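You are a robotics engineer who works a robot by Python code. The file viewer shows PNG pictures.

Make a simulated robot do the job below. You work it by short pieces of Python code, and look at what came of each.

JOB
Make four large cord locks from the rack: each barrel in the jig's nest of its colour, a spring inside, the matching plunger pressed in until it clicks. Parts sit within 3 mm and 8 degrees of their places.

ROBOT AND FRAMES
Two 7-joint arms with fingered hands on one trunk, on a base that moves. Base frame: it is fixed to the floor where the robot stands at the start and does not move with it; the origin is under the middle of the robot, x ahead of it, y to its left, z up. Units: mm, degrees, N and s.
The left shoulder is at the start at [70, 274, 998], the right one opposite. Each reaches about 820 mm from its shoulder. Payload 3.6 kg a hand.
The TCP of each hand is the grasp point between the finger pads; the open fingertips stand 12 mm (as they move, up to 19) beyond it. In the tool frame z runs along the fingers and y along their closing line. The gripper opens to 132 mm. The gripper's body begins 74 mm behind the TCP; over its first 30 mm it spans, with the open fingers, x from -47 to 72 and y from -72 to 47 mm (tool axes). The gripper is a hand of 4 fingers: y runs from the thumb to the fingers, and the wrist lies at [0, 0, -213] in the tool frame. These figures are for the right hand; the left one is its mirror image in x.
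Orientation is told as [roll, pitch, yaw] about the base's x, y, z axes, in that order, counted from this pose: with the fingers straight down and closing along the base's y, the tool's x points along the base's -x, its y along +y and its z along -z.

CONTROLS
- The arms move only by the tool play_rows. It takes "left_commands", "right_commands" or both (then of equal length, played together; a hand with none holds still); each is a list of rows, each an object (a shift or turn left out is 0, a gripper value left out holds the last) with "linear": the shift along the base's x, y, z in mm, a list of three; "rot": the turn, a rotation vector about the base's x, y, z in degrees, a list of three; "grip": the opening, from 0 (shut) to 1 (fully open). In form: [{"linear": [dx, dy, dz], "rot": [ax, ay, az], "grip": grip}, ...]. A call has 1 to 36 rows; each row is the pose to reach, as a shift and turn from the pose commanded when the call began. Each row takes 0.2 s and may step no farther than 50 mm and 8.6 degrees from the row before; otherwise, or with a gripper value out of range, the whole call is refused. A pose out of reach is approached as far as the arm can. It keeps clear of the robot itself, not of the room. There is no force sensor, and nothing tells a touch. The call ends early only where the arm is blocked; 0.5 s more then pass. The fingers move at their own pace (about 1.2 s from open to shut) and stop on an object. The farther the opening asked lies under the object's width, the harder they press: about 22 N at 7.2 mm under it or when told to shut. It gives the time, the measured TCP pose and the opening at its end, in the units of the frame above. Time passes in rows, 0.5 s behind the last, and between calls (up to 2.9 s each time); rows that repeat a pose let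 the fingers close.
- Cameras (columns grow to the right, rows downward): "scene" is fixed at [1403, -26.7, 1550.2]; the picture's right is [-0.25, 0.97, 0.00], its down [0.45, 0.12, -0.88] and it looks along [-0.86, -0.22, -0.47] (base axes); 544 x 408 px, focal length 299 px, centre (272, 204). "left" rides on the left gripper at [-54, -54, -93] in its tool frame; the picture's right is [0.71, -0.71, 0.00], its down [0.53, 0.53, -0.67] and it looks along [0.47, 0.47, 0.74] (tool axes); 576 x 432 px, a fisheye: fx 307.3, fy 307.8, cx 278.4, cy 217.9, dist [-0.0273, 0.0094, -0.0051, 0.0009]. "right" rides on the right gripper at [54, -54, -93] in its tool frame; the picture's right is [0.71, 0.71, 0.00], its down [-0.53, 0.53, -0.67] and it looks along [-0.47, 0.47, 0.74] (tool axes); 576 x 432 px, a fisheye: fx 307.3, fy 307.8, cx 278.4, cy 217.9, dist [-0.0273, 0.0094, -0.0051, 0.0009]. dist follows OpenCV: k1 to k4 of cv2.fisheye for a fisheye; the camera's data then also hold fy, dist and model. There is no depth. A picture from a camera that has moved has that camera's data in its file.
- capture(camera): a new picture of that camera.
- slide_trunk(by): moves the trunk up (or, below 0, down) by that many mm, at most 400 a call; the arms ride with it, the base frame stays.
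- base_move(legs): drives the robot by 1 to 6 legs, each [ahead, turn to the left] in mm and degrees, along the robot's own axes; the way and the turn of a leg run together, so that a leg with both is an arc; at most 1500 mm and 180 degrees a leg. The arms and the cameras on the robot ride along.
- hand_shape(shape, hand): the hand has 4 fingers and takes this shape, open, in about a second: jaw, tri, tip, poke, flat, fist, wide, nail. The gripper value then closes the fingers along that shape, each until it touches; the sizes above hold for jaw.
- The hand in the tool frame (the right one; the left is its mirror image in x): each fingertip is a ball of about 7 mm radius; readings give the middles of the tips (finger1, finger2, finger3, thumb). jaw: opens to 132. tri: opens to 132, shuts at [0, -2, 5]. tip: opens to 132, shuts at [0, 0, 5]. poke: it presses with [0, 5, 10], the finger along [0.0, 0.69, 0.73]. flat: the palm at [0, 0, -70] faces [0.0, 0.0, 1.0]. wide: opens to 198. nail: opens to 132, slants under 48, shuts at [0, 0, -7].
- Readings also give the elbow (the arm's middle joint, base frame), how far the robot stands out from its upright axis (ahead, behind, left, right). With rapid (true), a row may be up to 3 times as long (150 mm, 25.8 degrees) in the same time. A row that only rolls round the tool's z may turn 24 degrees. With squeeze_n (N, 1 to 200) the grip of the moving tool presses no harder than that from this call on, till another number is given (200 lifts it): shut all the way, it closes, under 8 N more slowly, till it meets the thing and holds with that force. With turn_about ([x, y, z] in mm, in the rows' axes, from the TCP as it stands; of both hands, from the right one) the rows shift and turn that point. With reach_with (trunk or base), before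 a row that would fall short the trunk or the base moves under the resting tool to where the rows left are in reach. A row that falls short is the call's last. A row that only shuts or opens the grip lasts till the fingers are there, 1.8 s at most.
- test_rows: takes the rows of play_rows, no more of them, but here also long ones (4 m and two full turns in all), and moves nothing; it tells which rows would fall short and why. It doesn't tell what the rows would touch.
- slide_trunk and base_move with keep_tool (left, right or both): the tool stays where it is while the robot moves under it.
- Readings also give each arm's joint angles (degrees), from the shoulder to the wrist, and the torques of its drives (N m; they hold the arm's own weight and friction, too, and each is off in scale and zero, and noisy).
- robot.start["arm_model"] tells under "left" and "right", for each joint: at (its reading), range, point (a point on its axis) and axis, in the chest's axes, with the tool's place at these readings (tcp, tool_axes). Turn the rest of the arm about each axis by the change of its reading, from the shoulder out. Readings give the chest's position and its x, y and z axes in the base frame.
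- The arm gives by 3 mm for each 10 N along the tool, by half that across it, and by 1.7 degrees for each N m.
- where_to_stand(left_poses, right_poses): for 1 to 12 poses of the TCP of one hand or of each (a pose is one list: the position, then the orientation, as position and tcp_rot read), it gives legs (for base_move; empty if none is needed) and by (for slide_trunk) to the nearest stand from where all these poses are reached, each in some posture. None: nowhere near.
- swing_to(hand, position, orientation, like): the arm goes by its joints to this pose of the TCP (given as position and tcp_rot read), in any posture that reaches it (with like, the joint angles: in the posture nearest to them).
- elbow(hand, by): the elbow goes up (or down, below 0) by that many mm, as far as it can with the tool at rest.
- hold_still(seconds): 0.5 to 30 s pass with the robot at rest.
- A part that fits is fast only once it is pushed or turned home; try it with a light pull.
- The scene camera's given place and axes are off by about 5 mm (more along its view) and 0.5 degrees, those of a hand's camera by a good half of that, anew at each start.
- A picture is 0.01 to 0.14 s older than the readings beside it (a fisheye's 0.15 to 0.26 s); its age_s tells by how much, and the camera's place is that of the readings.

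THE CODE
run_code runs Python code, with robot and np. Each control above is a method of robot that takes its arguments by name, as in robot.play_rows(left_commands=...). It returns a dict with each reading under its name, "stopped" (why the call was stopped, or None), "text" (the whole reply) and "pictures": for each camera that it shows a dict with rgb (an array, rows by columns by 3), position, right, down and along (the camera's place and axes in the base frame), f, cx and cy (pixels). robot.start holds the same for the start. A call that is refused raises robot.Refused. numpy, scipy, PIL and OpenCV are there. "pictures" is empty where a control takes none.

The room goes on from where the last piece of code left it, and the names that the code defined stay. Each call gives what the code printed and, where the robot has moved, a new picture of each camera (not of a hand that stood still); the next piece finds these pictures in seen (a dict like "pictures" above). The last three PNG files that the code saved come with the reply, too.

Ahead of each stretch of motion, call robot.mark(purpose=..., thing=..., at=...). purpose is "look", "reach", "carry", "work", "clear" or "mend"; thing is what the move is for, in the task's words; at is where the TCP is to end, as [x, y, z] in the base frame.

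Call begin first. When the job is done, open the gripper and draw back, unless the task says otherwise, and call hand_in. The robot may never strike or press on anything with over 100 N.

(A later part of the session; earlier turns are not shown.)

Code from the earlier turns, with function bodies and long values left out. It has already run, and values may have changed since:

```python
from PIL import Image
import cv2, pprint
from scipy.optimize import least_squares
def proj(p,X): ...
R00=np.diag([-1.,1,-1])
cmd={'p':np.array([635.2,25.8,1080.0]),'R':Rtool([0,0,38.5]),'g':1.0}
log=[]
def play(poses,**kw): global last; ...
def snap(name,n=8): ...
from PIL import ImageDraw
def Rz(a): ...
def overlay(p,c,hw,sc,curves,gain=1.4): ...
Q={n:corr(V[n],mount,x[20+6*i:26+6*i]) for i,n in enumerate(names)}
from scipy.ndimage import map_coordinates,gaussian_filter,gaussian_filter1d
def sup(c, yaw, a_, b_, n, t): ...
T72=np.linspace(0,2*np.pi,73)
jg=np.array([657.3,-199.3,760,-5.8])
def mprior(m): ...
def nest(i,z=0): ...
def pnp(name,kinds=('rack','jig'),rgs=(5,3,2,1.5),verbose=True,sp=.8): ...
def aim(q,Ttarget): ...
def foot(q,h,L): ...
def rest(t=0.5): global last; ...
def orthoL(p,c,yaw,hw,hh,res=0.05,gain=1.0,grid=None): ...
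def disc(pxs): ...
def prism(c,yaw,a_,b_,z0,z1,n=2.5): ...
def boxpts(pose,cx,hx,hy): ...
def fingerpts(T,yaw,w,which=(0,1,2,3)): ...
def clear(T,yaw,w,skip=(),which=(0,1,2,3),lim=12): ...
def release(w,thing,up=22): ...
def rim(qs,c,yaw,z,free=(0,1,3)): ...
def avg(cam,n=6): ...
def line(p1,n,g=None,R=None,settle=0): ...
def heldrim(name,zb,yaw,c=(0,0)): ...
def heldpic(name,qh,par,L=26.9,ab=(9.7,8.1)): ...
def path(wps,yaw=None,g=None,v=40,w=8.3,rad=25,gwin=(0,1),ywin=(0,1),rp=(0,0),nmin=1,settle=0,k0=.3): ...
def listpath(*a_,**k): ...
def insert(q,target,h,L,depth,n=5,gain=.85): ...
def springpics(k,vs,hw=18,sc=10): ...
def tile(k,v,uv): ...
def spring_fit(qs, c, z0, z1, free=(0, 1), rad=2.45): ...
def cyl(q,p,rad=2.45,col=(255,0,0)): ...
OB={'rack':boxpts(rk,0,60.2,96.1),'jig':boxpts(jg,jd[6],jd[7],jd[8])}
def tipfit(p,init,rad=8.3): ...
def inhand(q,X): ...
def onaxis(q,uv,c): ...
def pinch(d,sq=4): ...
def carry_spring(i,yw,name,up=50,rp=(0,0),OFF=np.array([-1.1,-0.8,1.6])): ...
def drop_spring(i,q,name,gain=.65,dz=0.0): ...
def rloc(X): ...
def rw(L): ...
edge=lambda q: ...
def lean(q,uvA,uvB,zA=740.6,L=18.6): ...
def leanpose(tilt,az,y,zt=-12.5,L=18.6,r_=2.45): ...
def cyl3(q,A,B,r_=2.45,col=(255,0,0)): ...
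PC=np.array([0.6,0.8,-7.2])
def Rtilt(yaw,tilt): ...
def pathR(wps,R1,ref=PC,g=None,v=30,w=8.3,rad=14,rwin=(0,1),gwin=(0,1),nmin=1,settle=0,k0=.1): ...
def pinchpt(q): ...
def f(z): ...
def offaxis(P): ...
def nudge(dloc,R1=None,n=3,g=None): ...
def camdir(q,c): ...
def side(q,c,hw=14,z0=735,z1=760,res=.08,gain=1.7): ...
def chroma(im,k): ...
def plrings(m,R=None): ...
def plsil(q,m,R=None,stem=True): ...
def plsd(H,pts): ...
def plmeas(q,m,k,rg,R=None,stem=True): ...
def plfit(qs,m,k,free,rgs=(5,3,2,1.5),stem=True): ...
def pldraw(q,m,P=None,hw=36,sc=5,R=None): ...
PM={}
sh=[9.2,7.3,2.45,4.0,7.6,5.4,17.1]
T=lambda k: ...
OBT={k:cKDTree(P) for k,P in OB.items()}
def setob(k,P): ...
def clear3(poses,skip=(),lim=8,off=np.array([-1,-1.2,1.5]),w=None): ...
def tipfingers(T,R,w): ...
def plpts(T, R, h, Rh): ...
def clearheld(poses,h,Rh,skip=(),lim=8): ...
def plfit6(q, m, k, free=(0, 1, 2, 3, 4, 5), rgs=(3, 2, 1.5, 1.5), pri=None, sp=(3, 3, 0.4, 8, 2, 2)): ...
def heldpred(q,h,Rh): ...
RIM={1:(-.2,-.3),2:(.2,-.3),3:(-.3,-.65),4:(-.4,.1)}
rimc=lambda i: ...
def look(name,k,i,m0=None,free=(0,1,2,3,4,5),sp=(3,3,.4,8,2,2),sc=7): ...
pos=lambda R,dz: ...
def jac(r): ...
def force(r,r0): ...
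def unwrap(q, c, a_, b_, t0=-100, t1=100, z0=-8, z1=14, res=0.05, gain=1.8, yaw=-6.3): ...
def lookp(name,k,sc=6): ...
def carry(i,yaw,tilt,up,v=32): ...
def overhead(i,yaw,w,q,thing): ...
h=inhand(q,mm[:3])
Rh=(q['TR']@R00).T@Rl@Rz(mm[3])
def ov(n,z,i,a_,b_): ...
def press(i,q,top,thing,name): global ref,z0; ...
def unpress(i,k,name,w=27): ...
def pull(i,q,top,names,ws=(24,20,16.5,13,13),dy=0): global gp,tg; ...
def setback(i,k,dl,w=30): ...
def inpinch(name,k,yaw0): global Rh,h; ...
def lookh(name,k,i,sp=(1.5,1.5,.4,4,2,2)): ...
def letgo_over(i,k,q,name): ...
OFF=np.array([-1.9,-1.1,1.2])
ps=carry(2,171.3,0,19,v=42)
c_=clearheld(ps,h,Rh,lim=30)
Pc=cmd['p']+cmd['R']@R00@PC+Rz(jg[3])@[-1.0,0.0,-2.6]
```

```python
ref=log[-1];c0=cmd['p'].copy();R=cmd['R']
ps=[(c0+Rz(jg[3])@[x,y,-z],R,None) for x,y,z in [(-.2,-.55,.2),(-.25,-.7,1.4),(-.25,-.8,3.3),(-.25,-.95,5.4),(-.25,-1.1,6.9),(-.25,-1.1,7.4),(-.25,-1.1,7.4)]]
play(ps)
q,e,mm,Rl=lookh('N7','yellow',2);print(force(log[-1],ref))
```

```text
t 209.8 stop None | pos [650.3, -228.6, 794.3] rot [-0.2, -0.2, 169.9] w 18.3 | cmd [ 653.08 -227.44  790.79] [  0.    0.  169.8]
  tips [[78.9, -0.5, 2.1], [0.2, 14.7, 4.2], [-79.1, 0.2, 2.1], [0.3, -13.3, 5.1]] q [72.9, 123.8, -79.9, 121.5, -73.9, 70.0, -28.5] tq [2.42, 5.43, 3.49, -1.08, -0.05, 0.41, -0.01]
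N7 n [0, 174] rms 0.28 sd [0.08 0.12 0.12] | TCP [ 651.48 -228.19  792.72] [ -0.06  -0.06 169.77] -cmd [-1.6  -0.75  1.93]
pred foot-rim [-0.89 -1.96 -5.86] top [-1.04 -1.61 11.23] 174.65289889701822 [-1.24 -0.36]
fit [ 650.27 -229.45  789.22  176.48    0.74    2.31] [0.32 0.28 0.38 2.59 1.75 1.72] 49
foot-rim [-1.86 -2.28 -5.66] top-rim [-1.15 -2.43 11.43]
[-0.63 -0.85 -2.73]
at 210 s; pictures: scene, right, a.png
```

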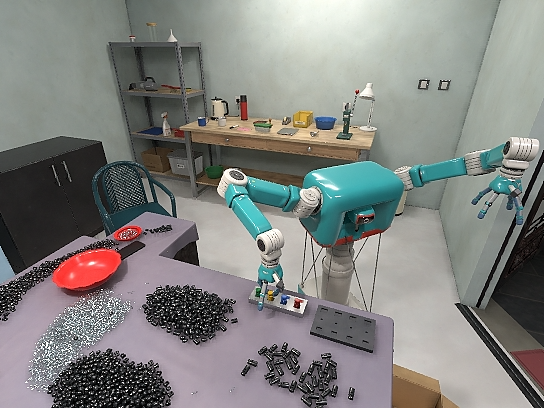

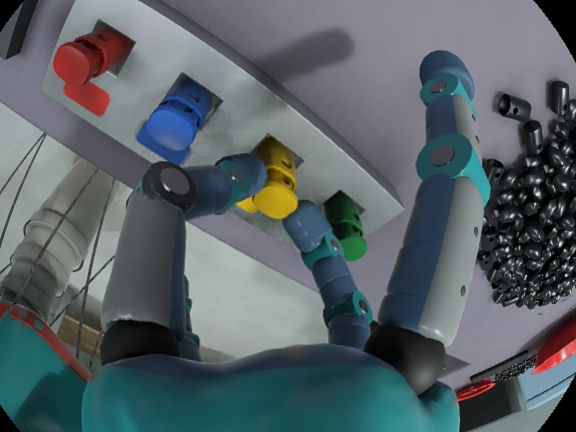

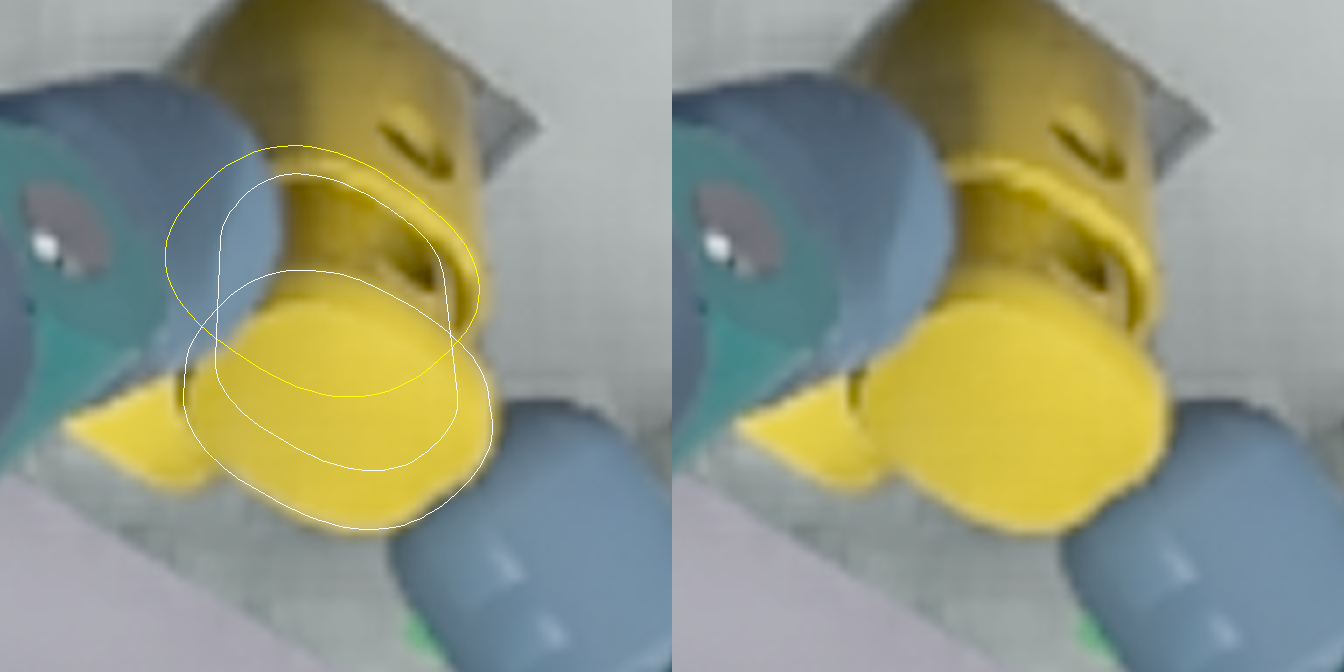

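```python
p1=cmd['p']+Rz(jg[3])@[0.6,1.3,0]
play(line(p1,1,settle=1))
snap('N8');q=pnp('N8');print(Rz(-jg[3])@(heldpred(q,h,Rh)[:3]-rimc(2)))
q,m=letgo_over(2,'yellow',q,'N9')
```

```text
t 210.4 stop None | pos [652.2, -228.3, 793.3] rot [-0.1, -0.2, 169.9] w 17.8 | cmd [ 653.82 -226.21  790.79] [  0.    0.  169.8]
  tips [[78.9, -0.5, 2.1], [0.2, 14.7, 4.2], [-79.1, 0.2, 2.1], [0.3, -13.3, 5.1]] q [72.9, 123.5, -79.8, 121.3, -74.0, 70.2, -28.3] tq [2.87, 4.94, 4.12, -1.28, 0.03, 0.22, 0.09]
N8 n [0, 172] rms 0.24 sd [0.08 0.11 0.13] | TCP [ 652.03 -227.31  792.12] [  0.01  -0.1  169.79] -cmd [-1.79 -1.1   1.33]
[-0.59 -0.68 10.63]
t 211.7 stop None | pos [652.1, -226.9, 792.9] rot [-0.1, -0.2, 169.9] w 28.7 | cmd [ 653.82 -226.21  790.79] [  0.    0.  169.8]
  tips [[93.2, -0.3, -7.3], [0.1, 21.5, 4.6], [-92.7, -0.2, -7.2], [-0.4, -21.1, 5.4]] q [72.8, 123.4, -79.9, 121.4, -74.1, 70.1, -28.3] tq [3.51, 5.99, 4.57, -1.0, 0.01, 0.23, 0.01]
t 213.1 stop None | pos [651.8, -226.3, 809.8] rot [-0.1, -0.2, 169.8] w 29.5 | cmd [ 654.21 -225.38  807.96] [  0.    0.  169.8]
  tips [[94.6, 0.2, -7.7], [0.1, 21.5, 4.6], [-96.1, -0.7, -8.6], [-0.4, -21.1, 5.4]] q [73.8, 124.1, -77.6, 120.9, -72.4, 73.0, -28.6] tq [3.68, 5.71, 4.76, -0.94, 0.08, 0.21, -0.06]
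N9 n [11, 199] rms 0.23 sd [0.11 0.12 0.13] | TCP [ 653.05 -225.4   808.25] [  0.03  -0.07 169.75] -cmd [-1.16 -0.02  0.29]
[-0.86 -1.21 11.4 ] 177.32348790887343 [0.09 0.05 3.13]
[ 1.62  2.18 11.86]
at 213 s; pictures: scene, right, a.png
```

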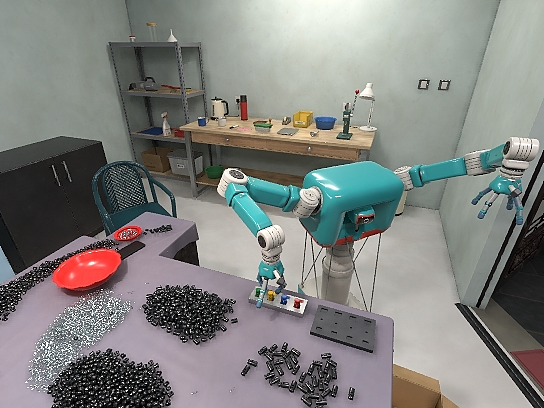

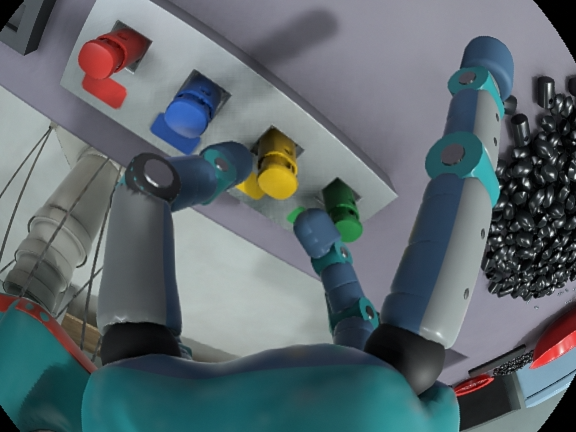

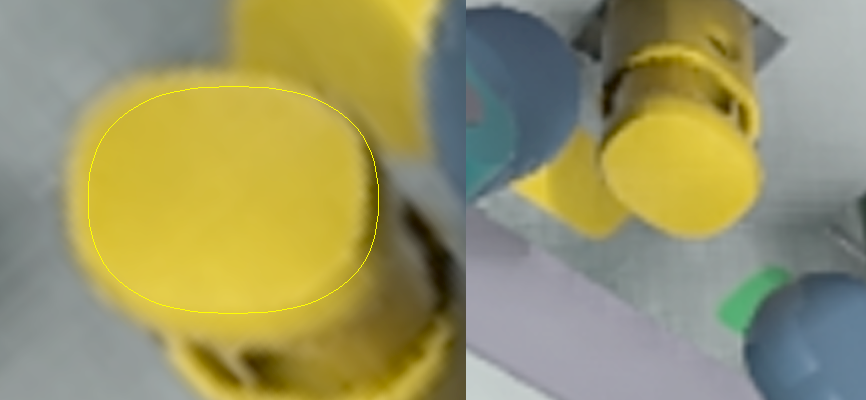

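```python
q=press(2,q,rimc(2)+Rz(jg[3])@[-.1,-.3,0],'yellow','N10')
```

```text
travel 22.268309084866974
t 214.2 stop None | pos [650.5, -226.7, 811.0] rot [-0.1, -0.2, 169.9] w 4.3 | cmd [ 653.45 -226.75  807.96] [  0.    0.  169.8]
  tips [[93.6, 0.5, -6.8], [-0.2, 10.2, 6.0], [-96.1, -0.7, -8.6], [0.1, -8.5, 5.2]] q [73.8, 124.4, -77.6, 121.1, -72.4, 73.0, -28.7] tq [3.18, 5.24, 4.32, -1.32, -0.01, 0.21, 0.05]
t 216.1 stop None | pos [652.2, -227.6, 802.4] rot [-0.2, 0.6, 169.9] w 0.3 | cmd [ 653.45 -226.75  785.69] [  0.    0.  169.8]
  tips [[75.4, -0.4, 4.5], [1.0, 3.6, 3.4], [-84.2, 0.1, 0.6], [0.3, -1.4, 3.6]] q [72.6, 124.1, -78.4, 121.3, -73.5, 70.6, -28.6] tq [-3.85, 0.02, -3.87, 1.23, 0.13, -0.45, 0.0]
N10 n [6, 193] rms 0.27 sd [0.1  0.12 0.14] | TCP [ 651.91 -227.2   801.25] [ -0.16   0.65 169.67] -cmd [-1.55 -0.45 15.56]
[-0.42 -0.71 16.25] F [  1.81   2.64 -32.21]
at 216 s; pictures: scene, right, a.png
```

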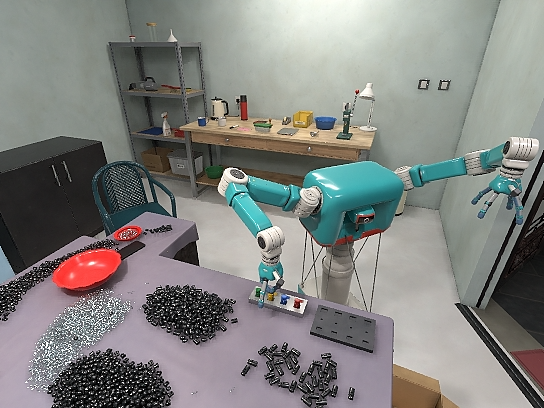

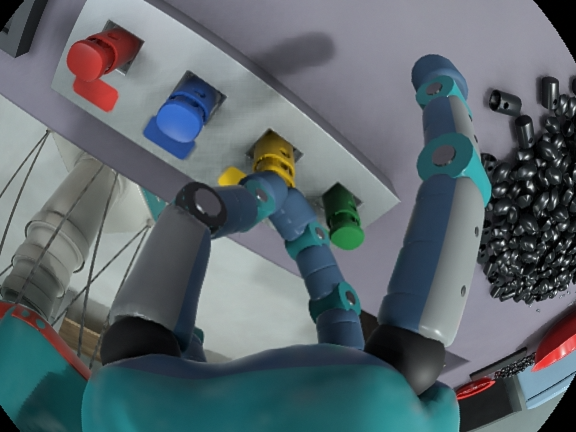

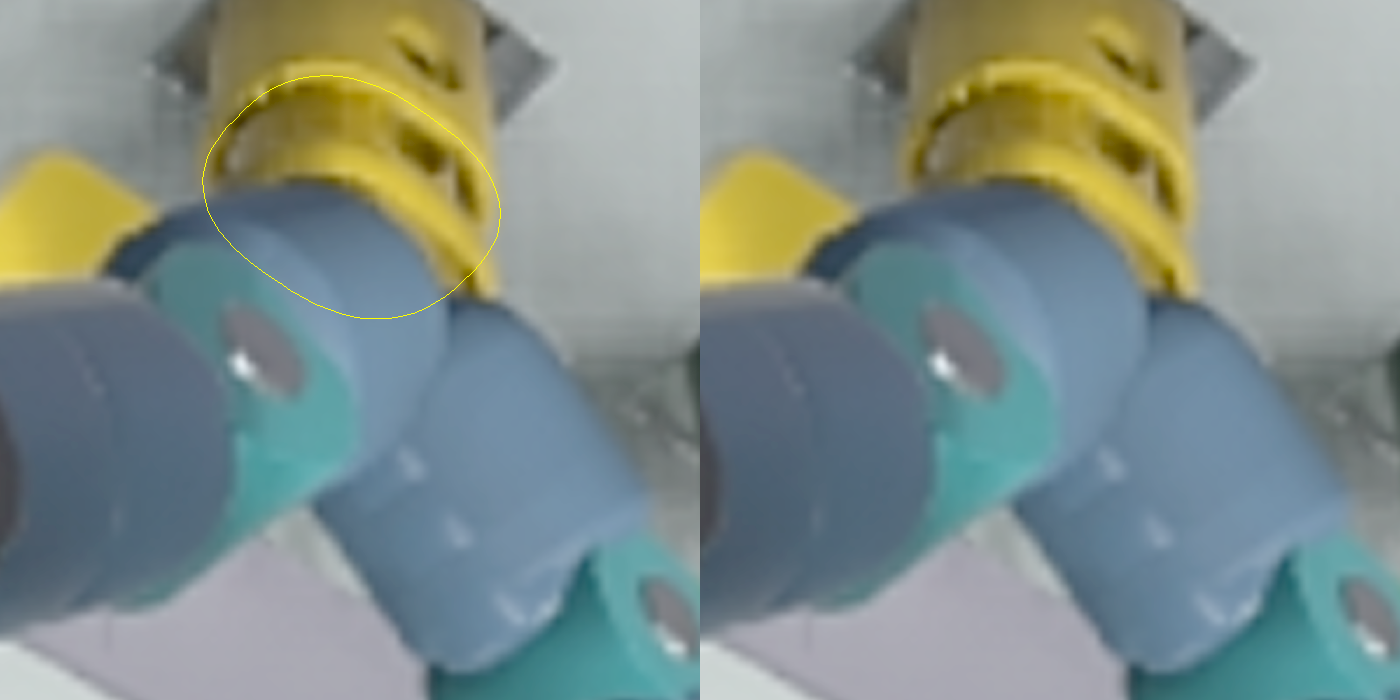

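```python
q,m=unpress(2,'yellow','N11')
dd=Rz(-jg[3])@(m[:3]-rimc(2));assert np.abs(dd[:2]).max()<2.2,dd
top=rimc(2)+Rz(jg[3])@[np.clip(dd[0],-.5,.5)+.4,np.clip(dd[1],-.5,.5)+.2,11.1]
gp=top+[0,0,-2.7];R=Rtilt(173.5,0)
Pc=cmd['p']+cmd['R']@R00@PC+gp-pinchpt(q)
ps=pathR([Pc],R,nmin=4,k0=0);tg=ps[-1][0]
play(ps+[(tg,R,w/132) for w in (24,20,16.5,13,13)],squeeze_n=6);cmd['yaw']=173.5
names=['N12','N13']
snap(names[0]);q=pnp(names[0]);print(pinchpt(q)-gp)
play(line(tg+[0,0,4.5],3,settle=1))
snap(names[1]);q=pnp(names[1]);print(pinchpt(q)-gp, Rz(-jg[3])@(pinchpt(q)-nest(2,17.7)))
Image.fromarray(np.hstack([overlay(Q[n],proj(Q[n],rimc(2)),44,7,[(proj(Q[n],sup(rimc(2),-6.3,9.75,8.1,2.5,T72)),(255,0,0))],gain=1.5) for n in names])).save('a.png')
```

```text
t 218.1 stop None | pos [652.5, -227.3, 809.5] rot [0.0, -0.1, 169.8] w 25.5 | cmd [ 653.45 -226.75  805.96] [  0.    0.  169.8]
  tips [[96.1, 0.0, -8.6], [0.5, 20.1, 5.3], [-92.4, 0.3, -7.0], [-0.1, -20.2, 5.3]] q [72.9, 124.3, -77.0, 121.0, -72.3, 72.7, -28.8] tq [3.08, 5.18, 4.53, -1.44, 0.01, 0.15, -0.01]
N11 n [10, 190] rms 0.24 sd [0.11 0.13 0.13] | TCP [ 651.97 -226.81  808.12] [  0.04  -0.11 169.75] -cmd [-1.48 -0.06  2.16]
[ 0.32  0.16 11.1 ] 169.42821679000025 [0.1  0.07 2.47]
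t 221.1 stop None | pos [653.0, -226.5, 794.7] rot [-0.2, 0.2, 173.6] w 20.6 | cmd [ 654.62 -226.1   791.23] [  0.    0.  173.5]
  tips [[77.9, -0.3, 2.0], [-0.1, 13.6, 4.1], [-79.2, 0.2, 3.0], [-0.4, -13.8, 4.1]] q [71.6, 123.5, -78.6, 121.5, -74.0, 69.6, -31.7] tq [3.18, 5.79, 4.38, -1.49, 0.03, 0.16, -0.01]
N12 n [0, 188] rms 0.22 sd [0.08 0.1  0.12] | TCP [ 652.73 -226.1   792.15] [ -0.06   0.16 173.4 ] -cmd [-1.88  0.01  0.92]
[-0.37  0.07 -1.25]
t 222.0 stop None | pos [653.5, -226.1, 798.1] rot [-0.2, 0.2, 173.6] w 20.6 | cmd [ 654.62 -226.1   795.73] [  0.    0.  173.5]
  tips [[76.6, -0.1, 2.5], [-0.1, 13.6, 4.1], [-74.3, -0.3, 3.8], [-0.4, -13.8, 4.1]] q [71.8, 123.8, -78.1, 121.4, -73.5, 70.3, -31.9] tq [3.72, 5.96, 4.57, -1.18, 0.08, 0.26, 0.02]
N13 n [0, 189] rms 0.23 sd [0.09 0.11 0.13] | TCP [ 652.87 -226.34  796.21] [ -0.08   0.16 173.36] -cmd [-1.75 -0.23  0.48]
[-0.24 -0.16  2.82] [ 0.4   0.07 11.22]
at 222 s; pictures: scene, right, b.png, a.png
```

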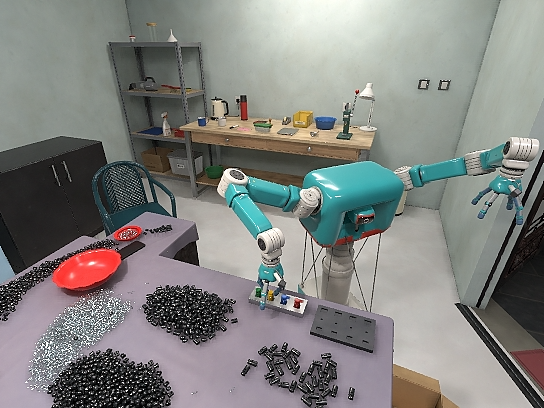

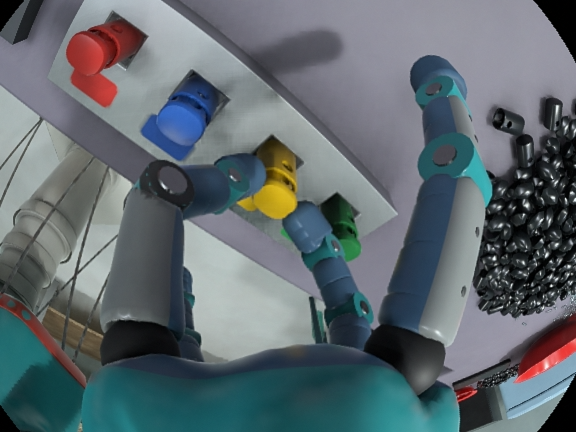

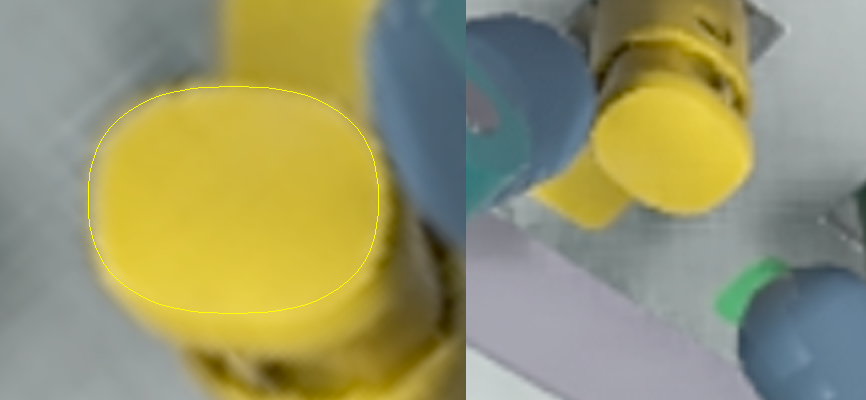

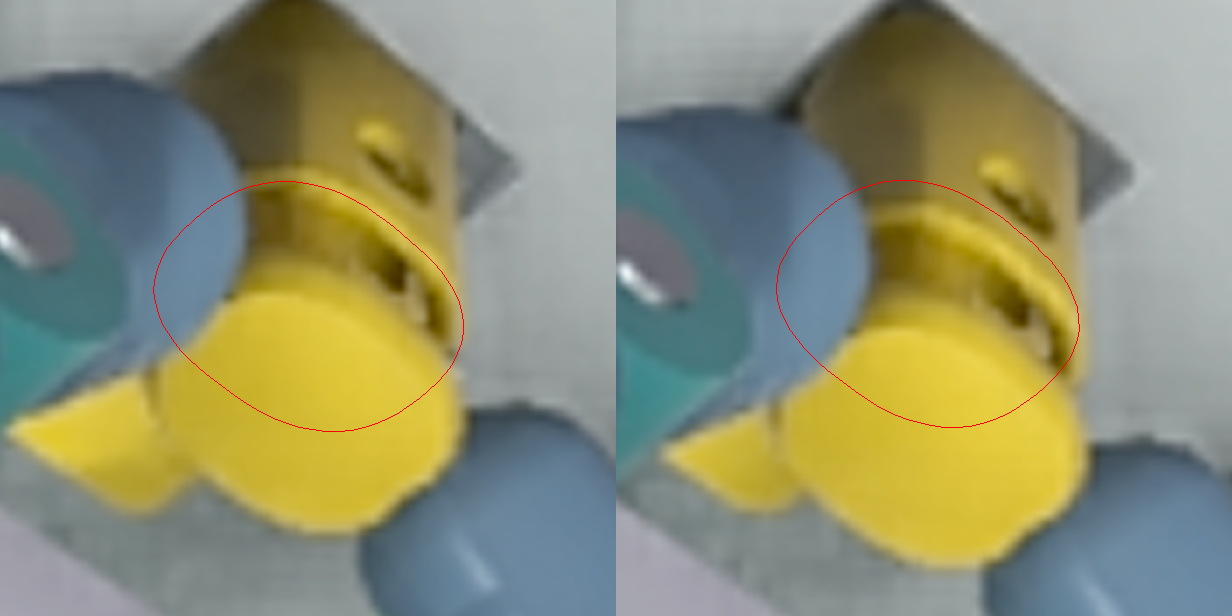

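```python
setback(2,'yellow',(-.2,-.2))
snap('N14');pnp('N14')
P0=cmd['p']+cmd['R']@R00@PC
end=np.array([625,-235,885.])
ps=pathR([P0+[0,0,40],end],cmd['R'],g=1.0,gwin=(.45,1),v=30,settle=1,rad=20,nmin=8)
print(len(ps),clear3(ps))
robot.mark(purpose="clear",thing="finished cord locks in the jig",at=[float(v) for v in ps[-1][0]])
play(ps)
snap('Z1');q=pnp('Z1')
Image.fromarray(q['rgb'].astype(np.uint8)).resize((1152,864),Image.BICUBIC).save('a.png')
```

```text
t 222.9 stop None | pos [652.4, -226.8, 793.1] rot [-0.1, 0.2, 173.6] w 20.6 | cmd [ 654.4  -226.28  790.23] [  0.    0.  173.5]
  tips [[76.6, -0.1, 2.5], [-0.1, 13.6, 4.1], [-74.3, -0.3, 3.8], [-0.4, -13.8, 4.1]] q [71.3, 123.7, -78.6, 121.6, -73.9, 69.4, -31.9] tq [3.45, 6.39, 4.28, -1.42, -0.01, 0.17, -0.03]
t 224.2 stop None | pos [651.7, -227.8, 792.7] rot [-0.1, 0.2, 173.6] w 28.9 | cmd [ 654.4  -226.28  790.23] [  0.    0.  173.5]
  tips [[92.0, 0.0, -5.2], [0.7, 20.8, 5.4], [-93.3, 0.2, -6.7], [-0.5, -21.0, 5.4]] q [71.3, 123.7, -78.6, 121.8, -74.0, 69.3, -31.8] tq [3.47, 5.62, 4.33, -1.19, 0.0, 0.17, -0.01]
N14 n [0, 199] rms 0.29 sd [0.08 0.1  0.12] | TCP [ 651.71 -226.9   791.06] [ -0.05   0.14 173.39] -cmd [-2.68 -0.62  0.83]
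9 {('py', 'f2'): (6.0, 0), ('py', 'th'): (5.8, 0)}
t 226.2 stop None | pos [623.4, -233.4, 894.8] rot [-0.2, 0.2, 173.6] w 131.5 | cmd [ 625.69 -234.27  892.2 ] [  0.    0.  173.5]
  tips [[95.4, -0.3, -8.9], [-0.3, 73.4, 4.5], [-95.7, 0.3, -8.9], [-0.2, -72.9, 5.4]] q [81.0, 131.2, -69.0, 122.5, -64.7, 87.3, -32.9] tq [2.46, 4.06, 4.42, -2.19, 0.06, 0.28, 0.01]
Z1 n [0, 264] rms 0.21 sd [0.31 0.3  0.25] | TCP [ 624.08 -234.61  893.19] [ -0.15   0.12 173.4 ] -cmd [-1.6  -0.33  0.99]
at 226 s; pictures: scene, right, a.png
```

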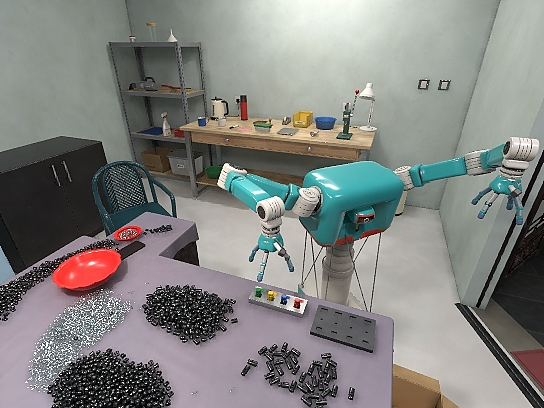

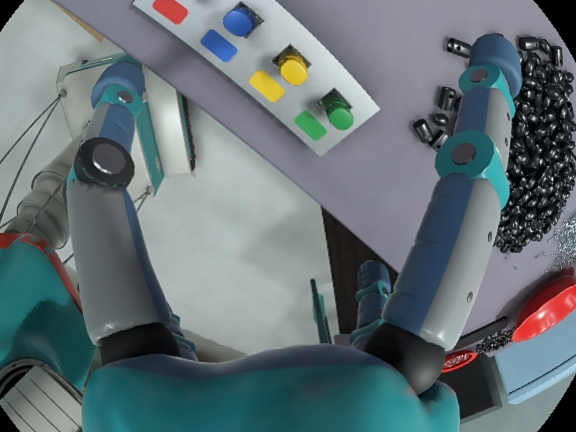

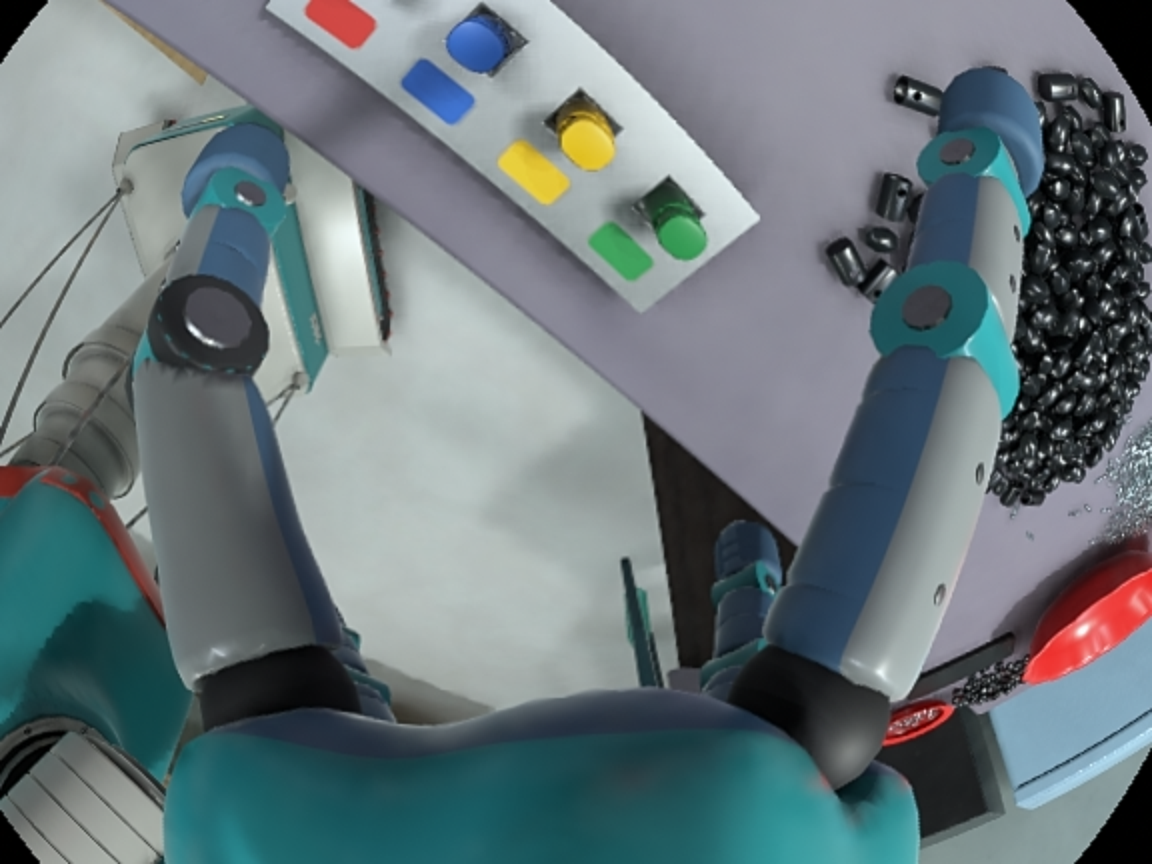

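```python
FV={4:('red',['N4','N9','N11','N13','N14','L19']),3:('blue',['N4','N9','N14','M7','M12','Z1']),2:('yellow',['N14','Z1']),1:('green',['N9','N14','M12','Z1'])}
rows=[]
def ov2(n,z,i):
    im=orthoL(Q[n],nest(i,17.7+z),jg[3],13,11,res=.08,gain=1.4);I=Image.fromarray(im);d=ImageDraw.Draw(I)
    S=sup(np.zeros(3),0,9.0,7.1,2.45,T72);d.line([((y+13)/.08,(x+11)/.08) for x,y,_ in S],fill=(255,255,255));d.text((3,3),n);return np.array(I)
for i,(k,ns) in FV.items():
    m,sd,rm,nn,M=plfit([Q[n] for n in ns],np.r_[nest(i,17.7+11.1),173.7,sh],k,(0,1,2,3),rgs=(3,2,1.5),stem=False)
    print(k,Rz(-jg[3])@(m[:3]-nest(i,17.7)),round(m[3]-173.7,1),sd,round(rm,2),nn)
    rows.append(np.hstack([ov2(n,11.1,i) for n in (ns[-4:]*2)[:4]]))
Image.fromarray(np.vstack(rows)).save('a.png')
s1=robot.capture(camera='scene')['pictures']['scene']['rgb'];s0=robot.start['pictures']['scene']['rgb']
cr=lambda s:cv2.resize(s[260:408,120:420],None,fx=4,fy=4,interpolation=cv2.INTER_CUBIC)
Image.fromarray(np.vstack([cr(s0),cr(s1)])).save('b.png')
```

```text
red [ 0.47  0.07 11.79] -1.7 [0.05 0.04 0.06 1.  ] 0.4 [45, 44, 44, 49, 50, 50]
blue [ 0.15  0.39 11.92] 0.2 [0.06 0.03 0.08 1.48] 0.41 [34, 31, 36, 46, 51, 52]
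yellow [ 0.38 -0.06 12.33] -1.9 [0.09 0.09 0.15 1.4 ] 0.37 [51, 43]
green [ 0.3   0.32 11.72] 9.5 [0.09 0.11 0.15 1.18] 0.4 [31, 28, 52, 40]
at 226 s; pictures: a.png, b.png
```

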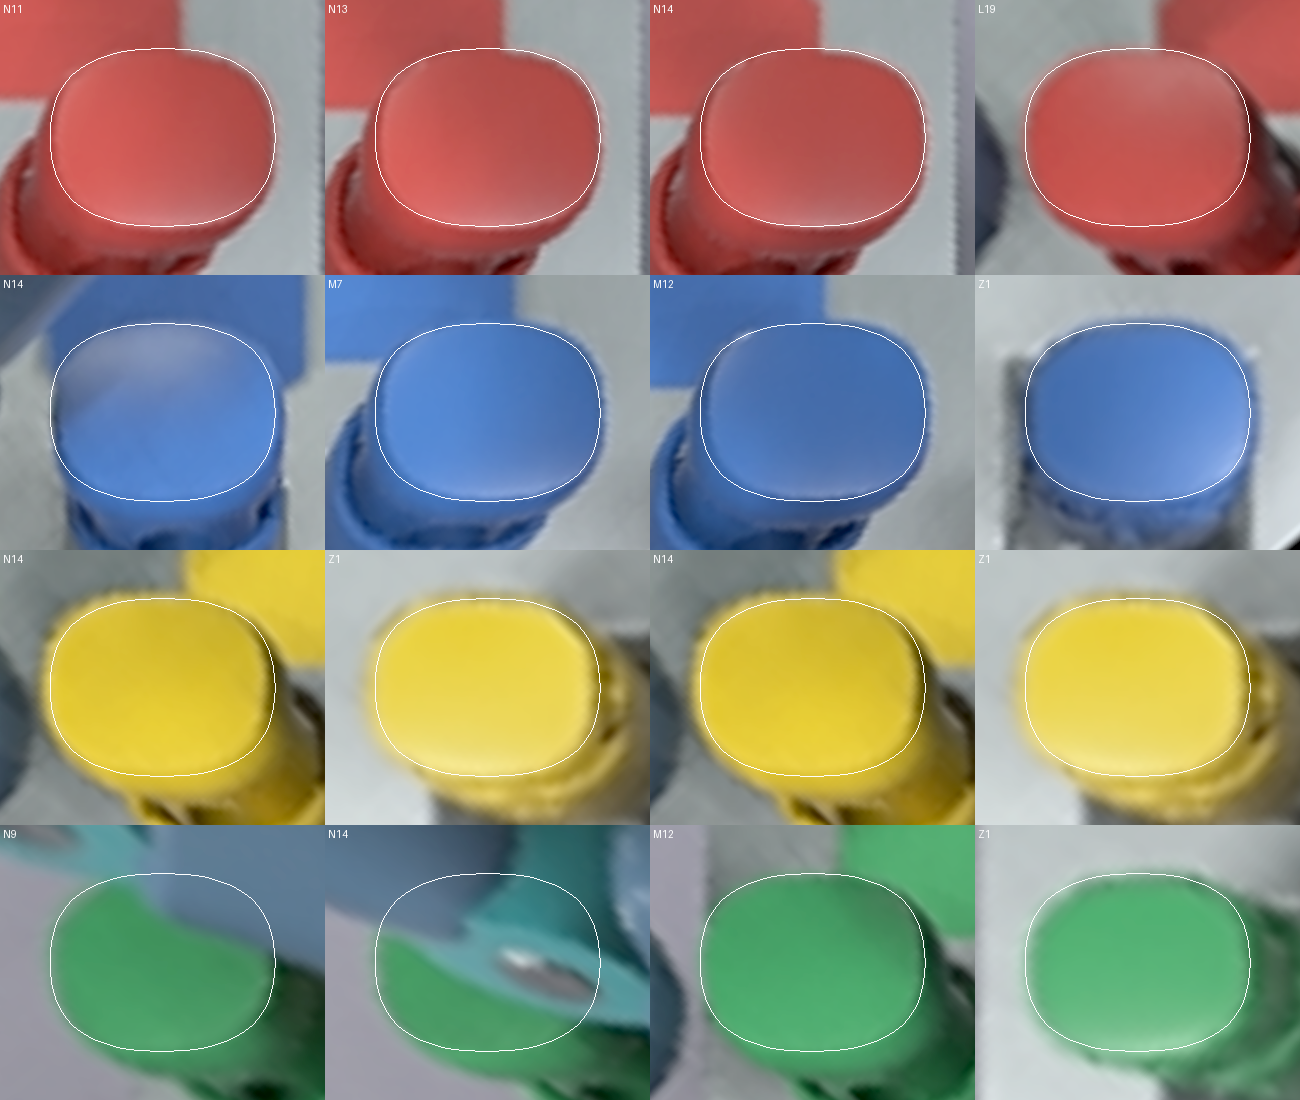

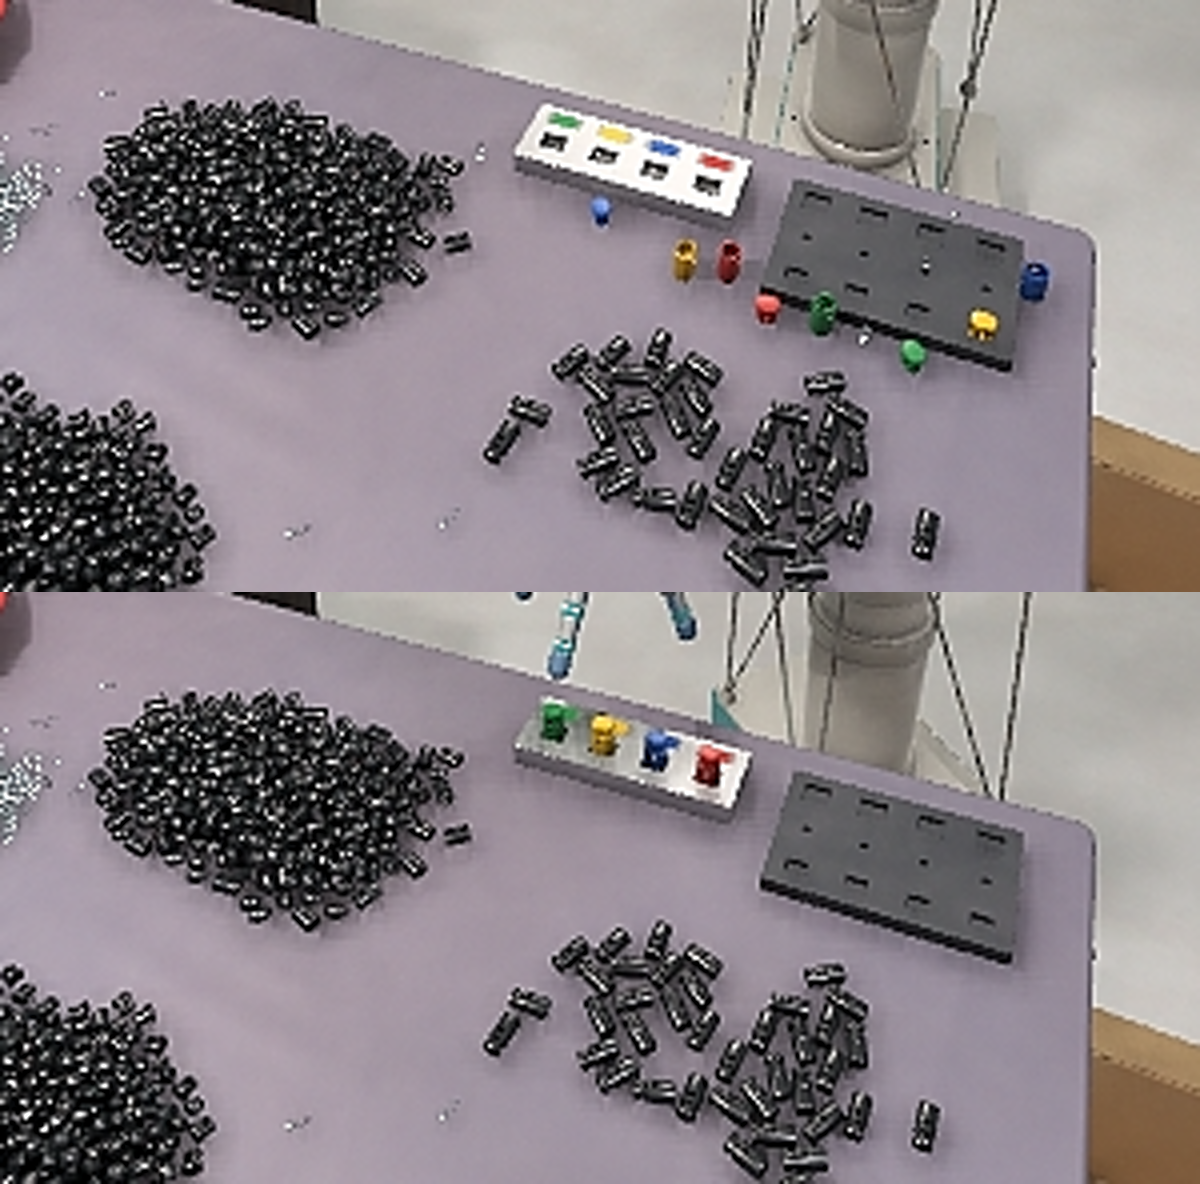

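```python
def topfit(ns,k,c,yaw=173.7,free=(0,1,3,4,5),rgs=(3,2,1.5,1.2)):
    par=np.array([*c,yaw,8.9,7.0,2.45]);t=np.linspace(0,2*np.pi,120,endpoint=False);free=list(free)
    for rg in rgs:
        M=[]
        for n in ns:
            q=Q[n];uv=proj(q,sup(par[:3],*par[3:],t));uv2=proj(q,sup(par[:3],*par[3:],t+.01))
            tg_=uv2-uv;tg_/=np.linalg.norm(tg_,axis=1)[:,None];nr=np.c_[tg_[:,1],-tg_[:,0]];nr*=np.sign(((uv-proj(q,par[:3]))*nr).sum(1))[:,None]
            s_=np.arange(-rg-3,rg+3.01,.1);S=uv[:,None]+s_[None,:,None]*nr[:,None]
            Lm=q['rgb'].astype(float)@[.299,.587,.114];pr=map_coordinates(Lm,[S[...,1],S[...,0]],order=3,mode='nearest')
            f=np.abs(gaussian_filter1d(pr,5,axis=1,order=1))*10;f[:,np.abs(s_)>rg]=-1;i=f.argmax(1);ok=(f[np.arange(len(i)),i]>5)&(np.abs(s_[i])<rg-.11)
            M.append((q,t[ok],(uv+s_[i,None]*nr)[ok],nr[ok]))
        def f(z):
            pp=par.copy();pp[free]=z
            return np.concatenate([((proj(q,sup(pp[:3],*pp[3:],tt))-m)*nr).sum(1) for q,tt,m,nr in M])
        r=least_squares(f,par[free],loss='soft_l1',f_scale=.25);par[free]=r.x
    sd=np.sqrt(np.diag(np.linalg.pinv(r.jac.T@r.jac)))*np.std(r.fun)
    return par,sd[2],np.std(r.fun),len(r.fun),M
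snap('Z2',24);pnp('Z2')
ims=[]
for i,k,n in [(1,'green','Z2'),(1,'green','M12'),(1,'green','M9'),(2,'yellow','Z2'),(2,'yellow','N14'),(3,'blue','Z2'),(4,'red','L19'),(4,'red','N14')]:
    par,s,rm,nn,M=topfit([n],k,nest(i,17.7+11.1));print(k,n,Rz(-jg[3])@(par[:3]-nest(i,28.8)),'yaw',round(par[3]-173.7,1),'+-',round(s,1),par[4:6],round(rm,2),nn)
    ims.append(overlay(Q[n],proj(Q[n],par[:3]),22 if n=='Z2' else 33,9 if n=='Z2' else 6,[(proj(Q[n],sup(par[:3],*par[3:],T72)),(255,255,255))]+[(np.array([p,p+[.15,0]]),(0,0,0)) for p in M[0][2]],1.3))
for n in ['M1','M2']:
    par,s,rm,nn,M=topfit([n],'green',PM['green'][:3]-[0,0,.4],137);print('table green',n,par[3],s,par[4:6])
Image.fromarray(np.vstack([np.hstack(ims[:4]),np.hstack(ims[4:])])).save('a.png')
Image.fromarray(np.hstack([orthoL(Q['Z2'],nest(i,28.8),jg[3],15,15,res=.06,gain=1.4,grid=5) for i in (1,2,3)])).save('b.png')
```

```text
Z2 n [0, 263] rms 0.21 sd [0.31 0.3  0.25] | TCP [ 624.08 -234.61  893.2 ] [ -0.15   0.12 173.4 ] -cmd [-1.61 -0.33  1.  ]
green Z2 [0.45 0.07 0.  ] yaw 11.5 +- 1.2 [8.85 7.62] 0.27 115
green M12 [ 0.08 -0.01  0.  ] yaw 3.7 +- 0.6 [8.81 7.14] 0.23 104
green M9 [-0.04  0.11  0.  ] yaw 4.9 +- 0.8 [8.89 7.15] 0.27 107
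yellow Z2 [ 0.16 -0.42  0.  ] yaw -2.0 +- 0.6 [8.91 7.01] 0.19 120
yellow N14 [-0.32 -0.59  0.  ] yaw -0.2 +- 0.7 [8.93 7.22] 0.27 114
blue Z2 [-0.14  0.19  0.  ] yaw 2.4 +- 0.8 [9.67 7.25] 0.31 103
red L19 [ 0.09 -0.12  0.  ] yaw -0.7 +- 0.6 [8.81 7.12] 0.25 113
red N14 [0.18 0.28 0.  ] yaw -1.4 +- 0.7 [8.87 7.12] 0.31 106
table green M1 135.967617129989 0.5169700849273692 [8.88 7.17]
table green M2 136.8961867878481 0.4263477997942383 [8.92 7.14]
at 226 s; pictures: a.png, b.png
```

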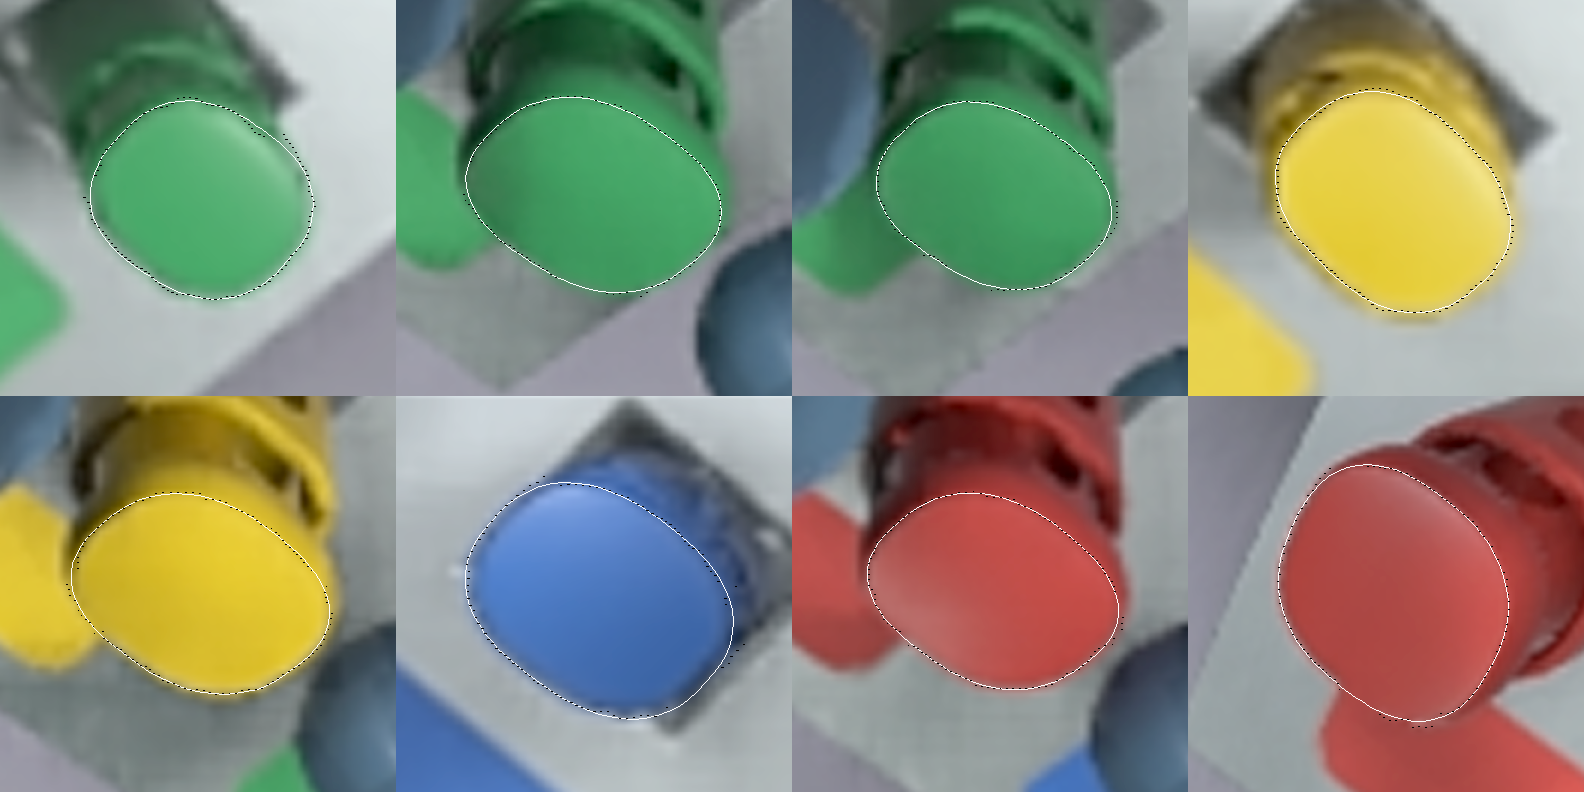

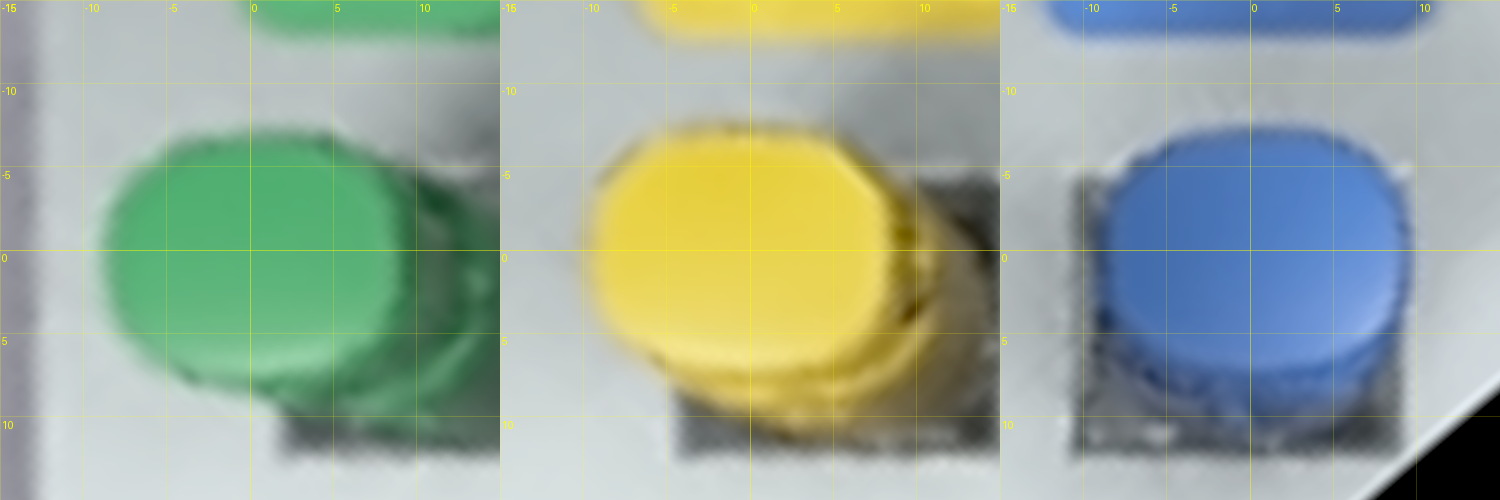

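Request:
hand_in()

```text
Handed in.
```

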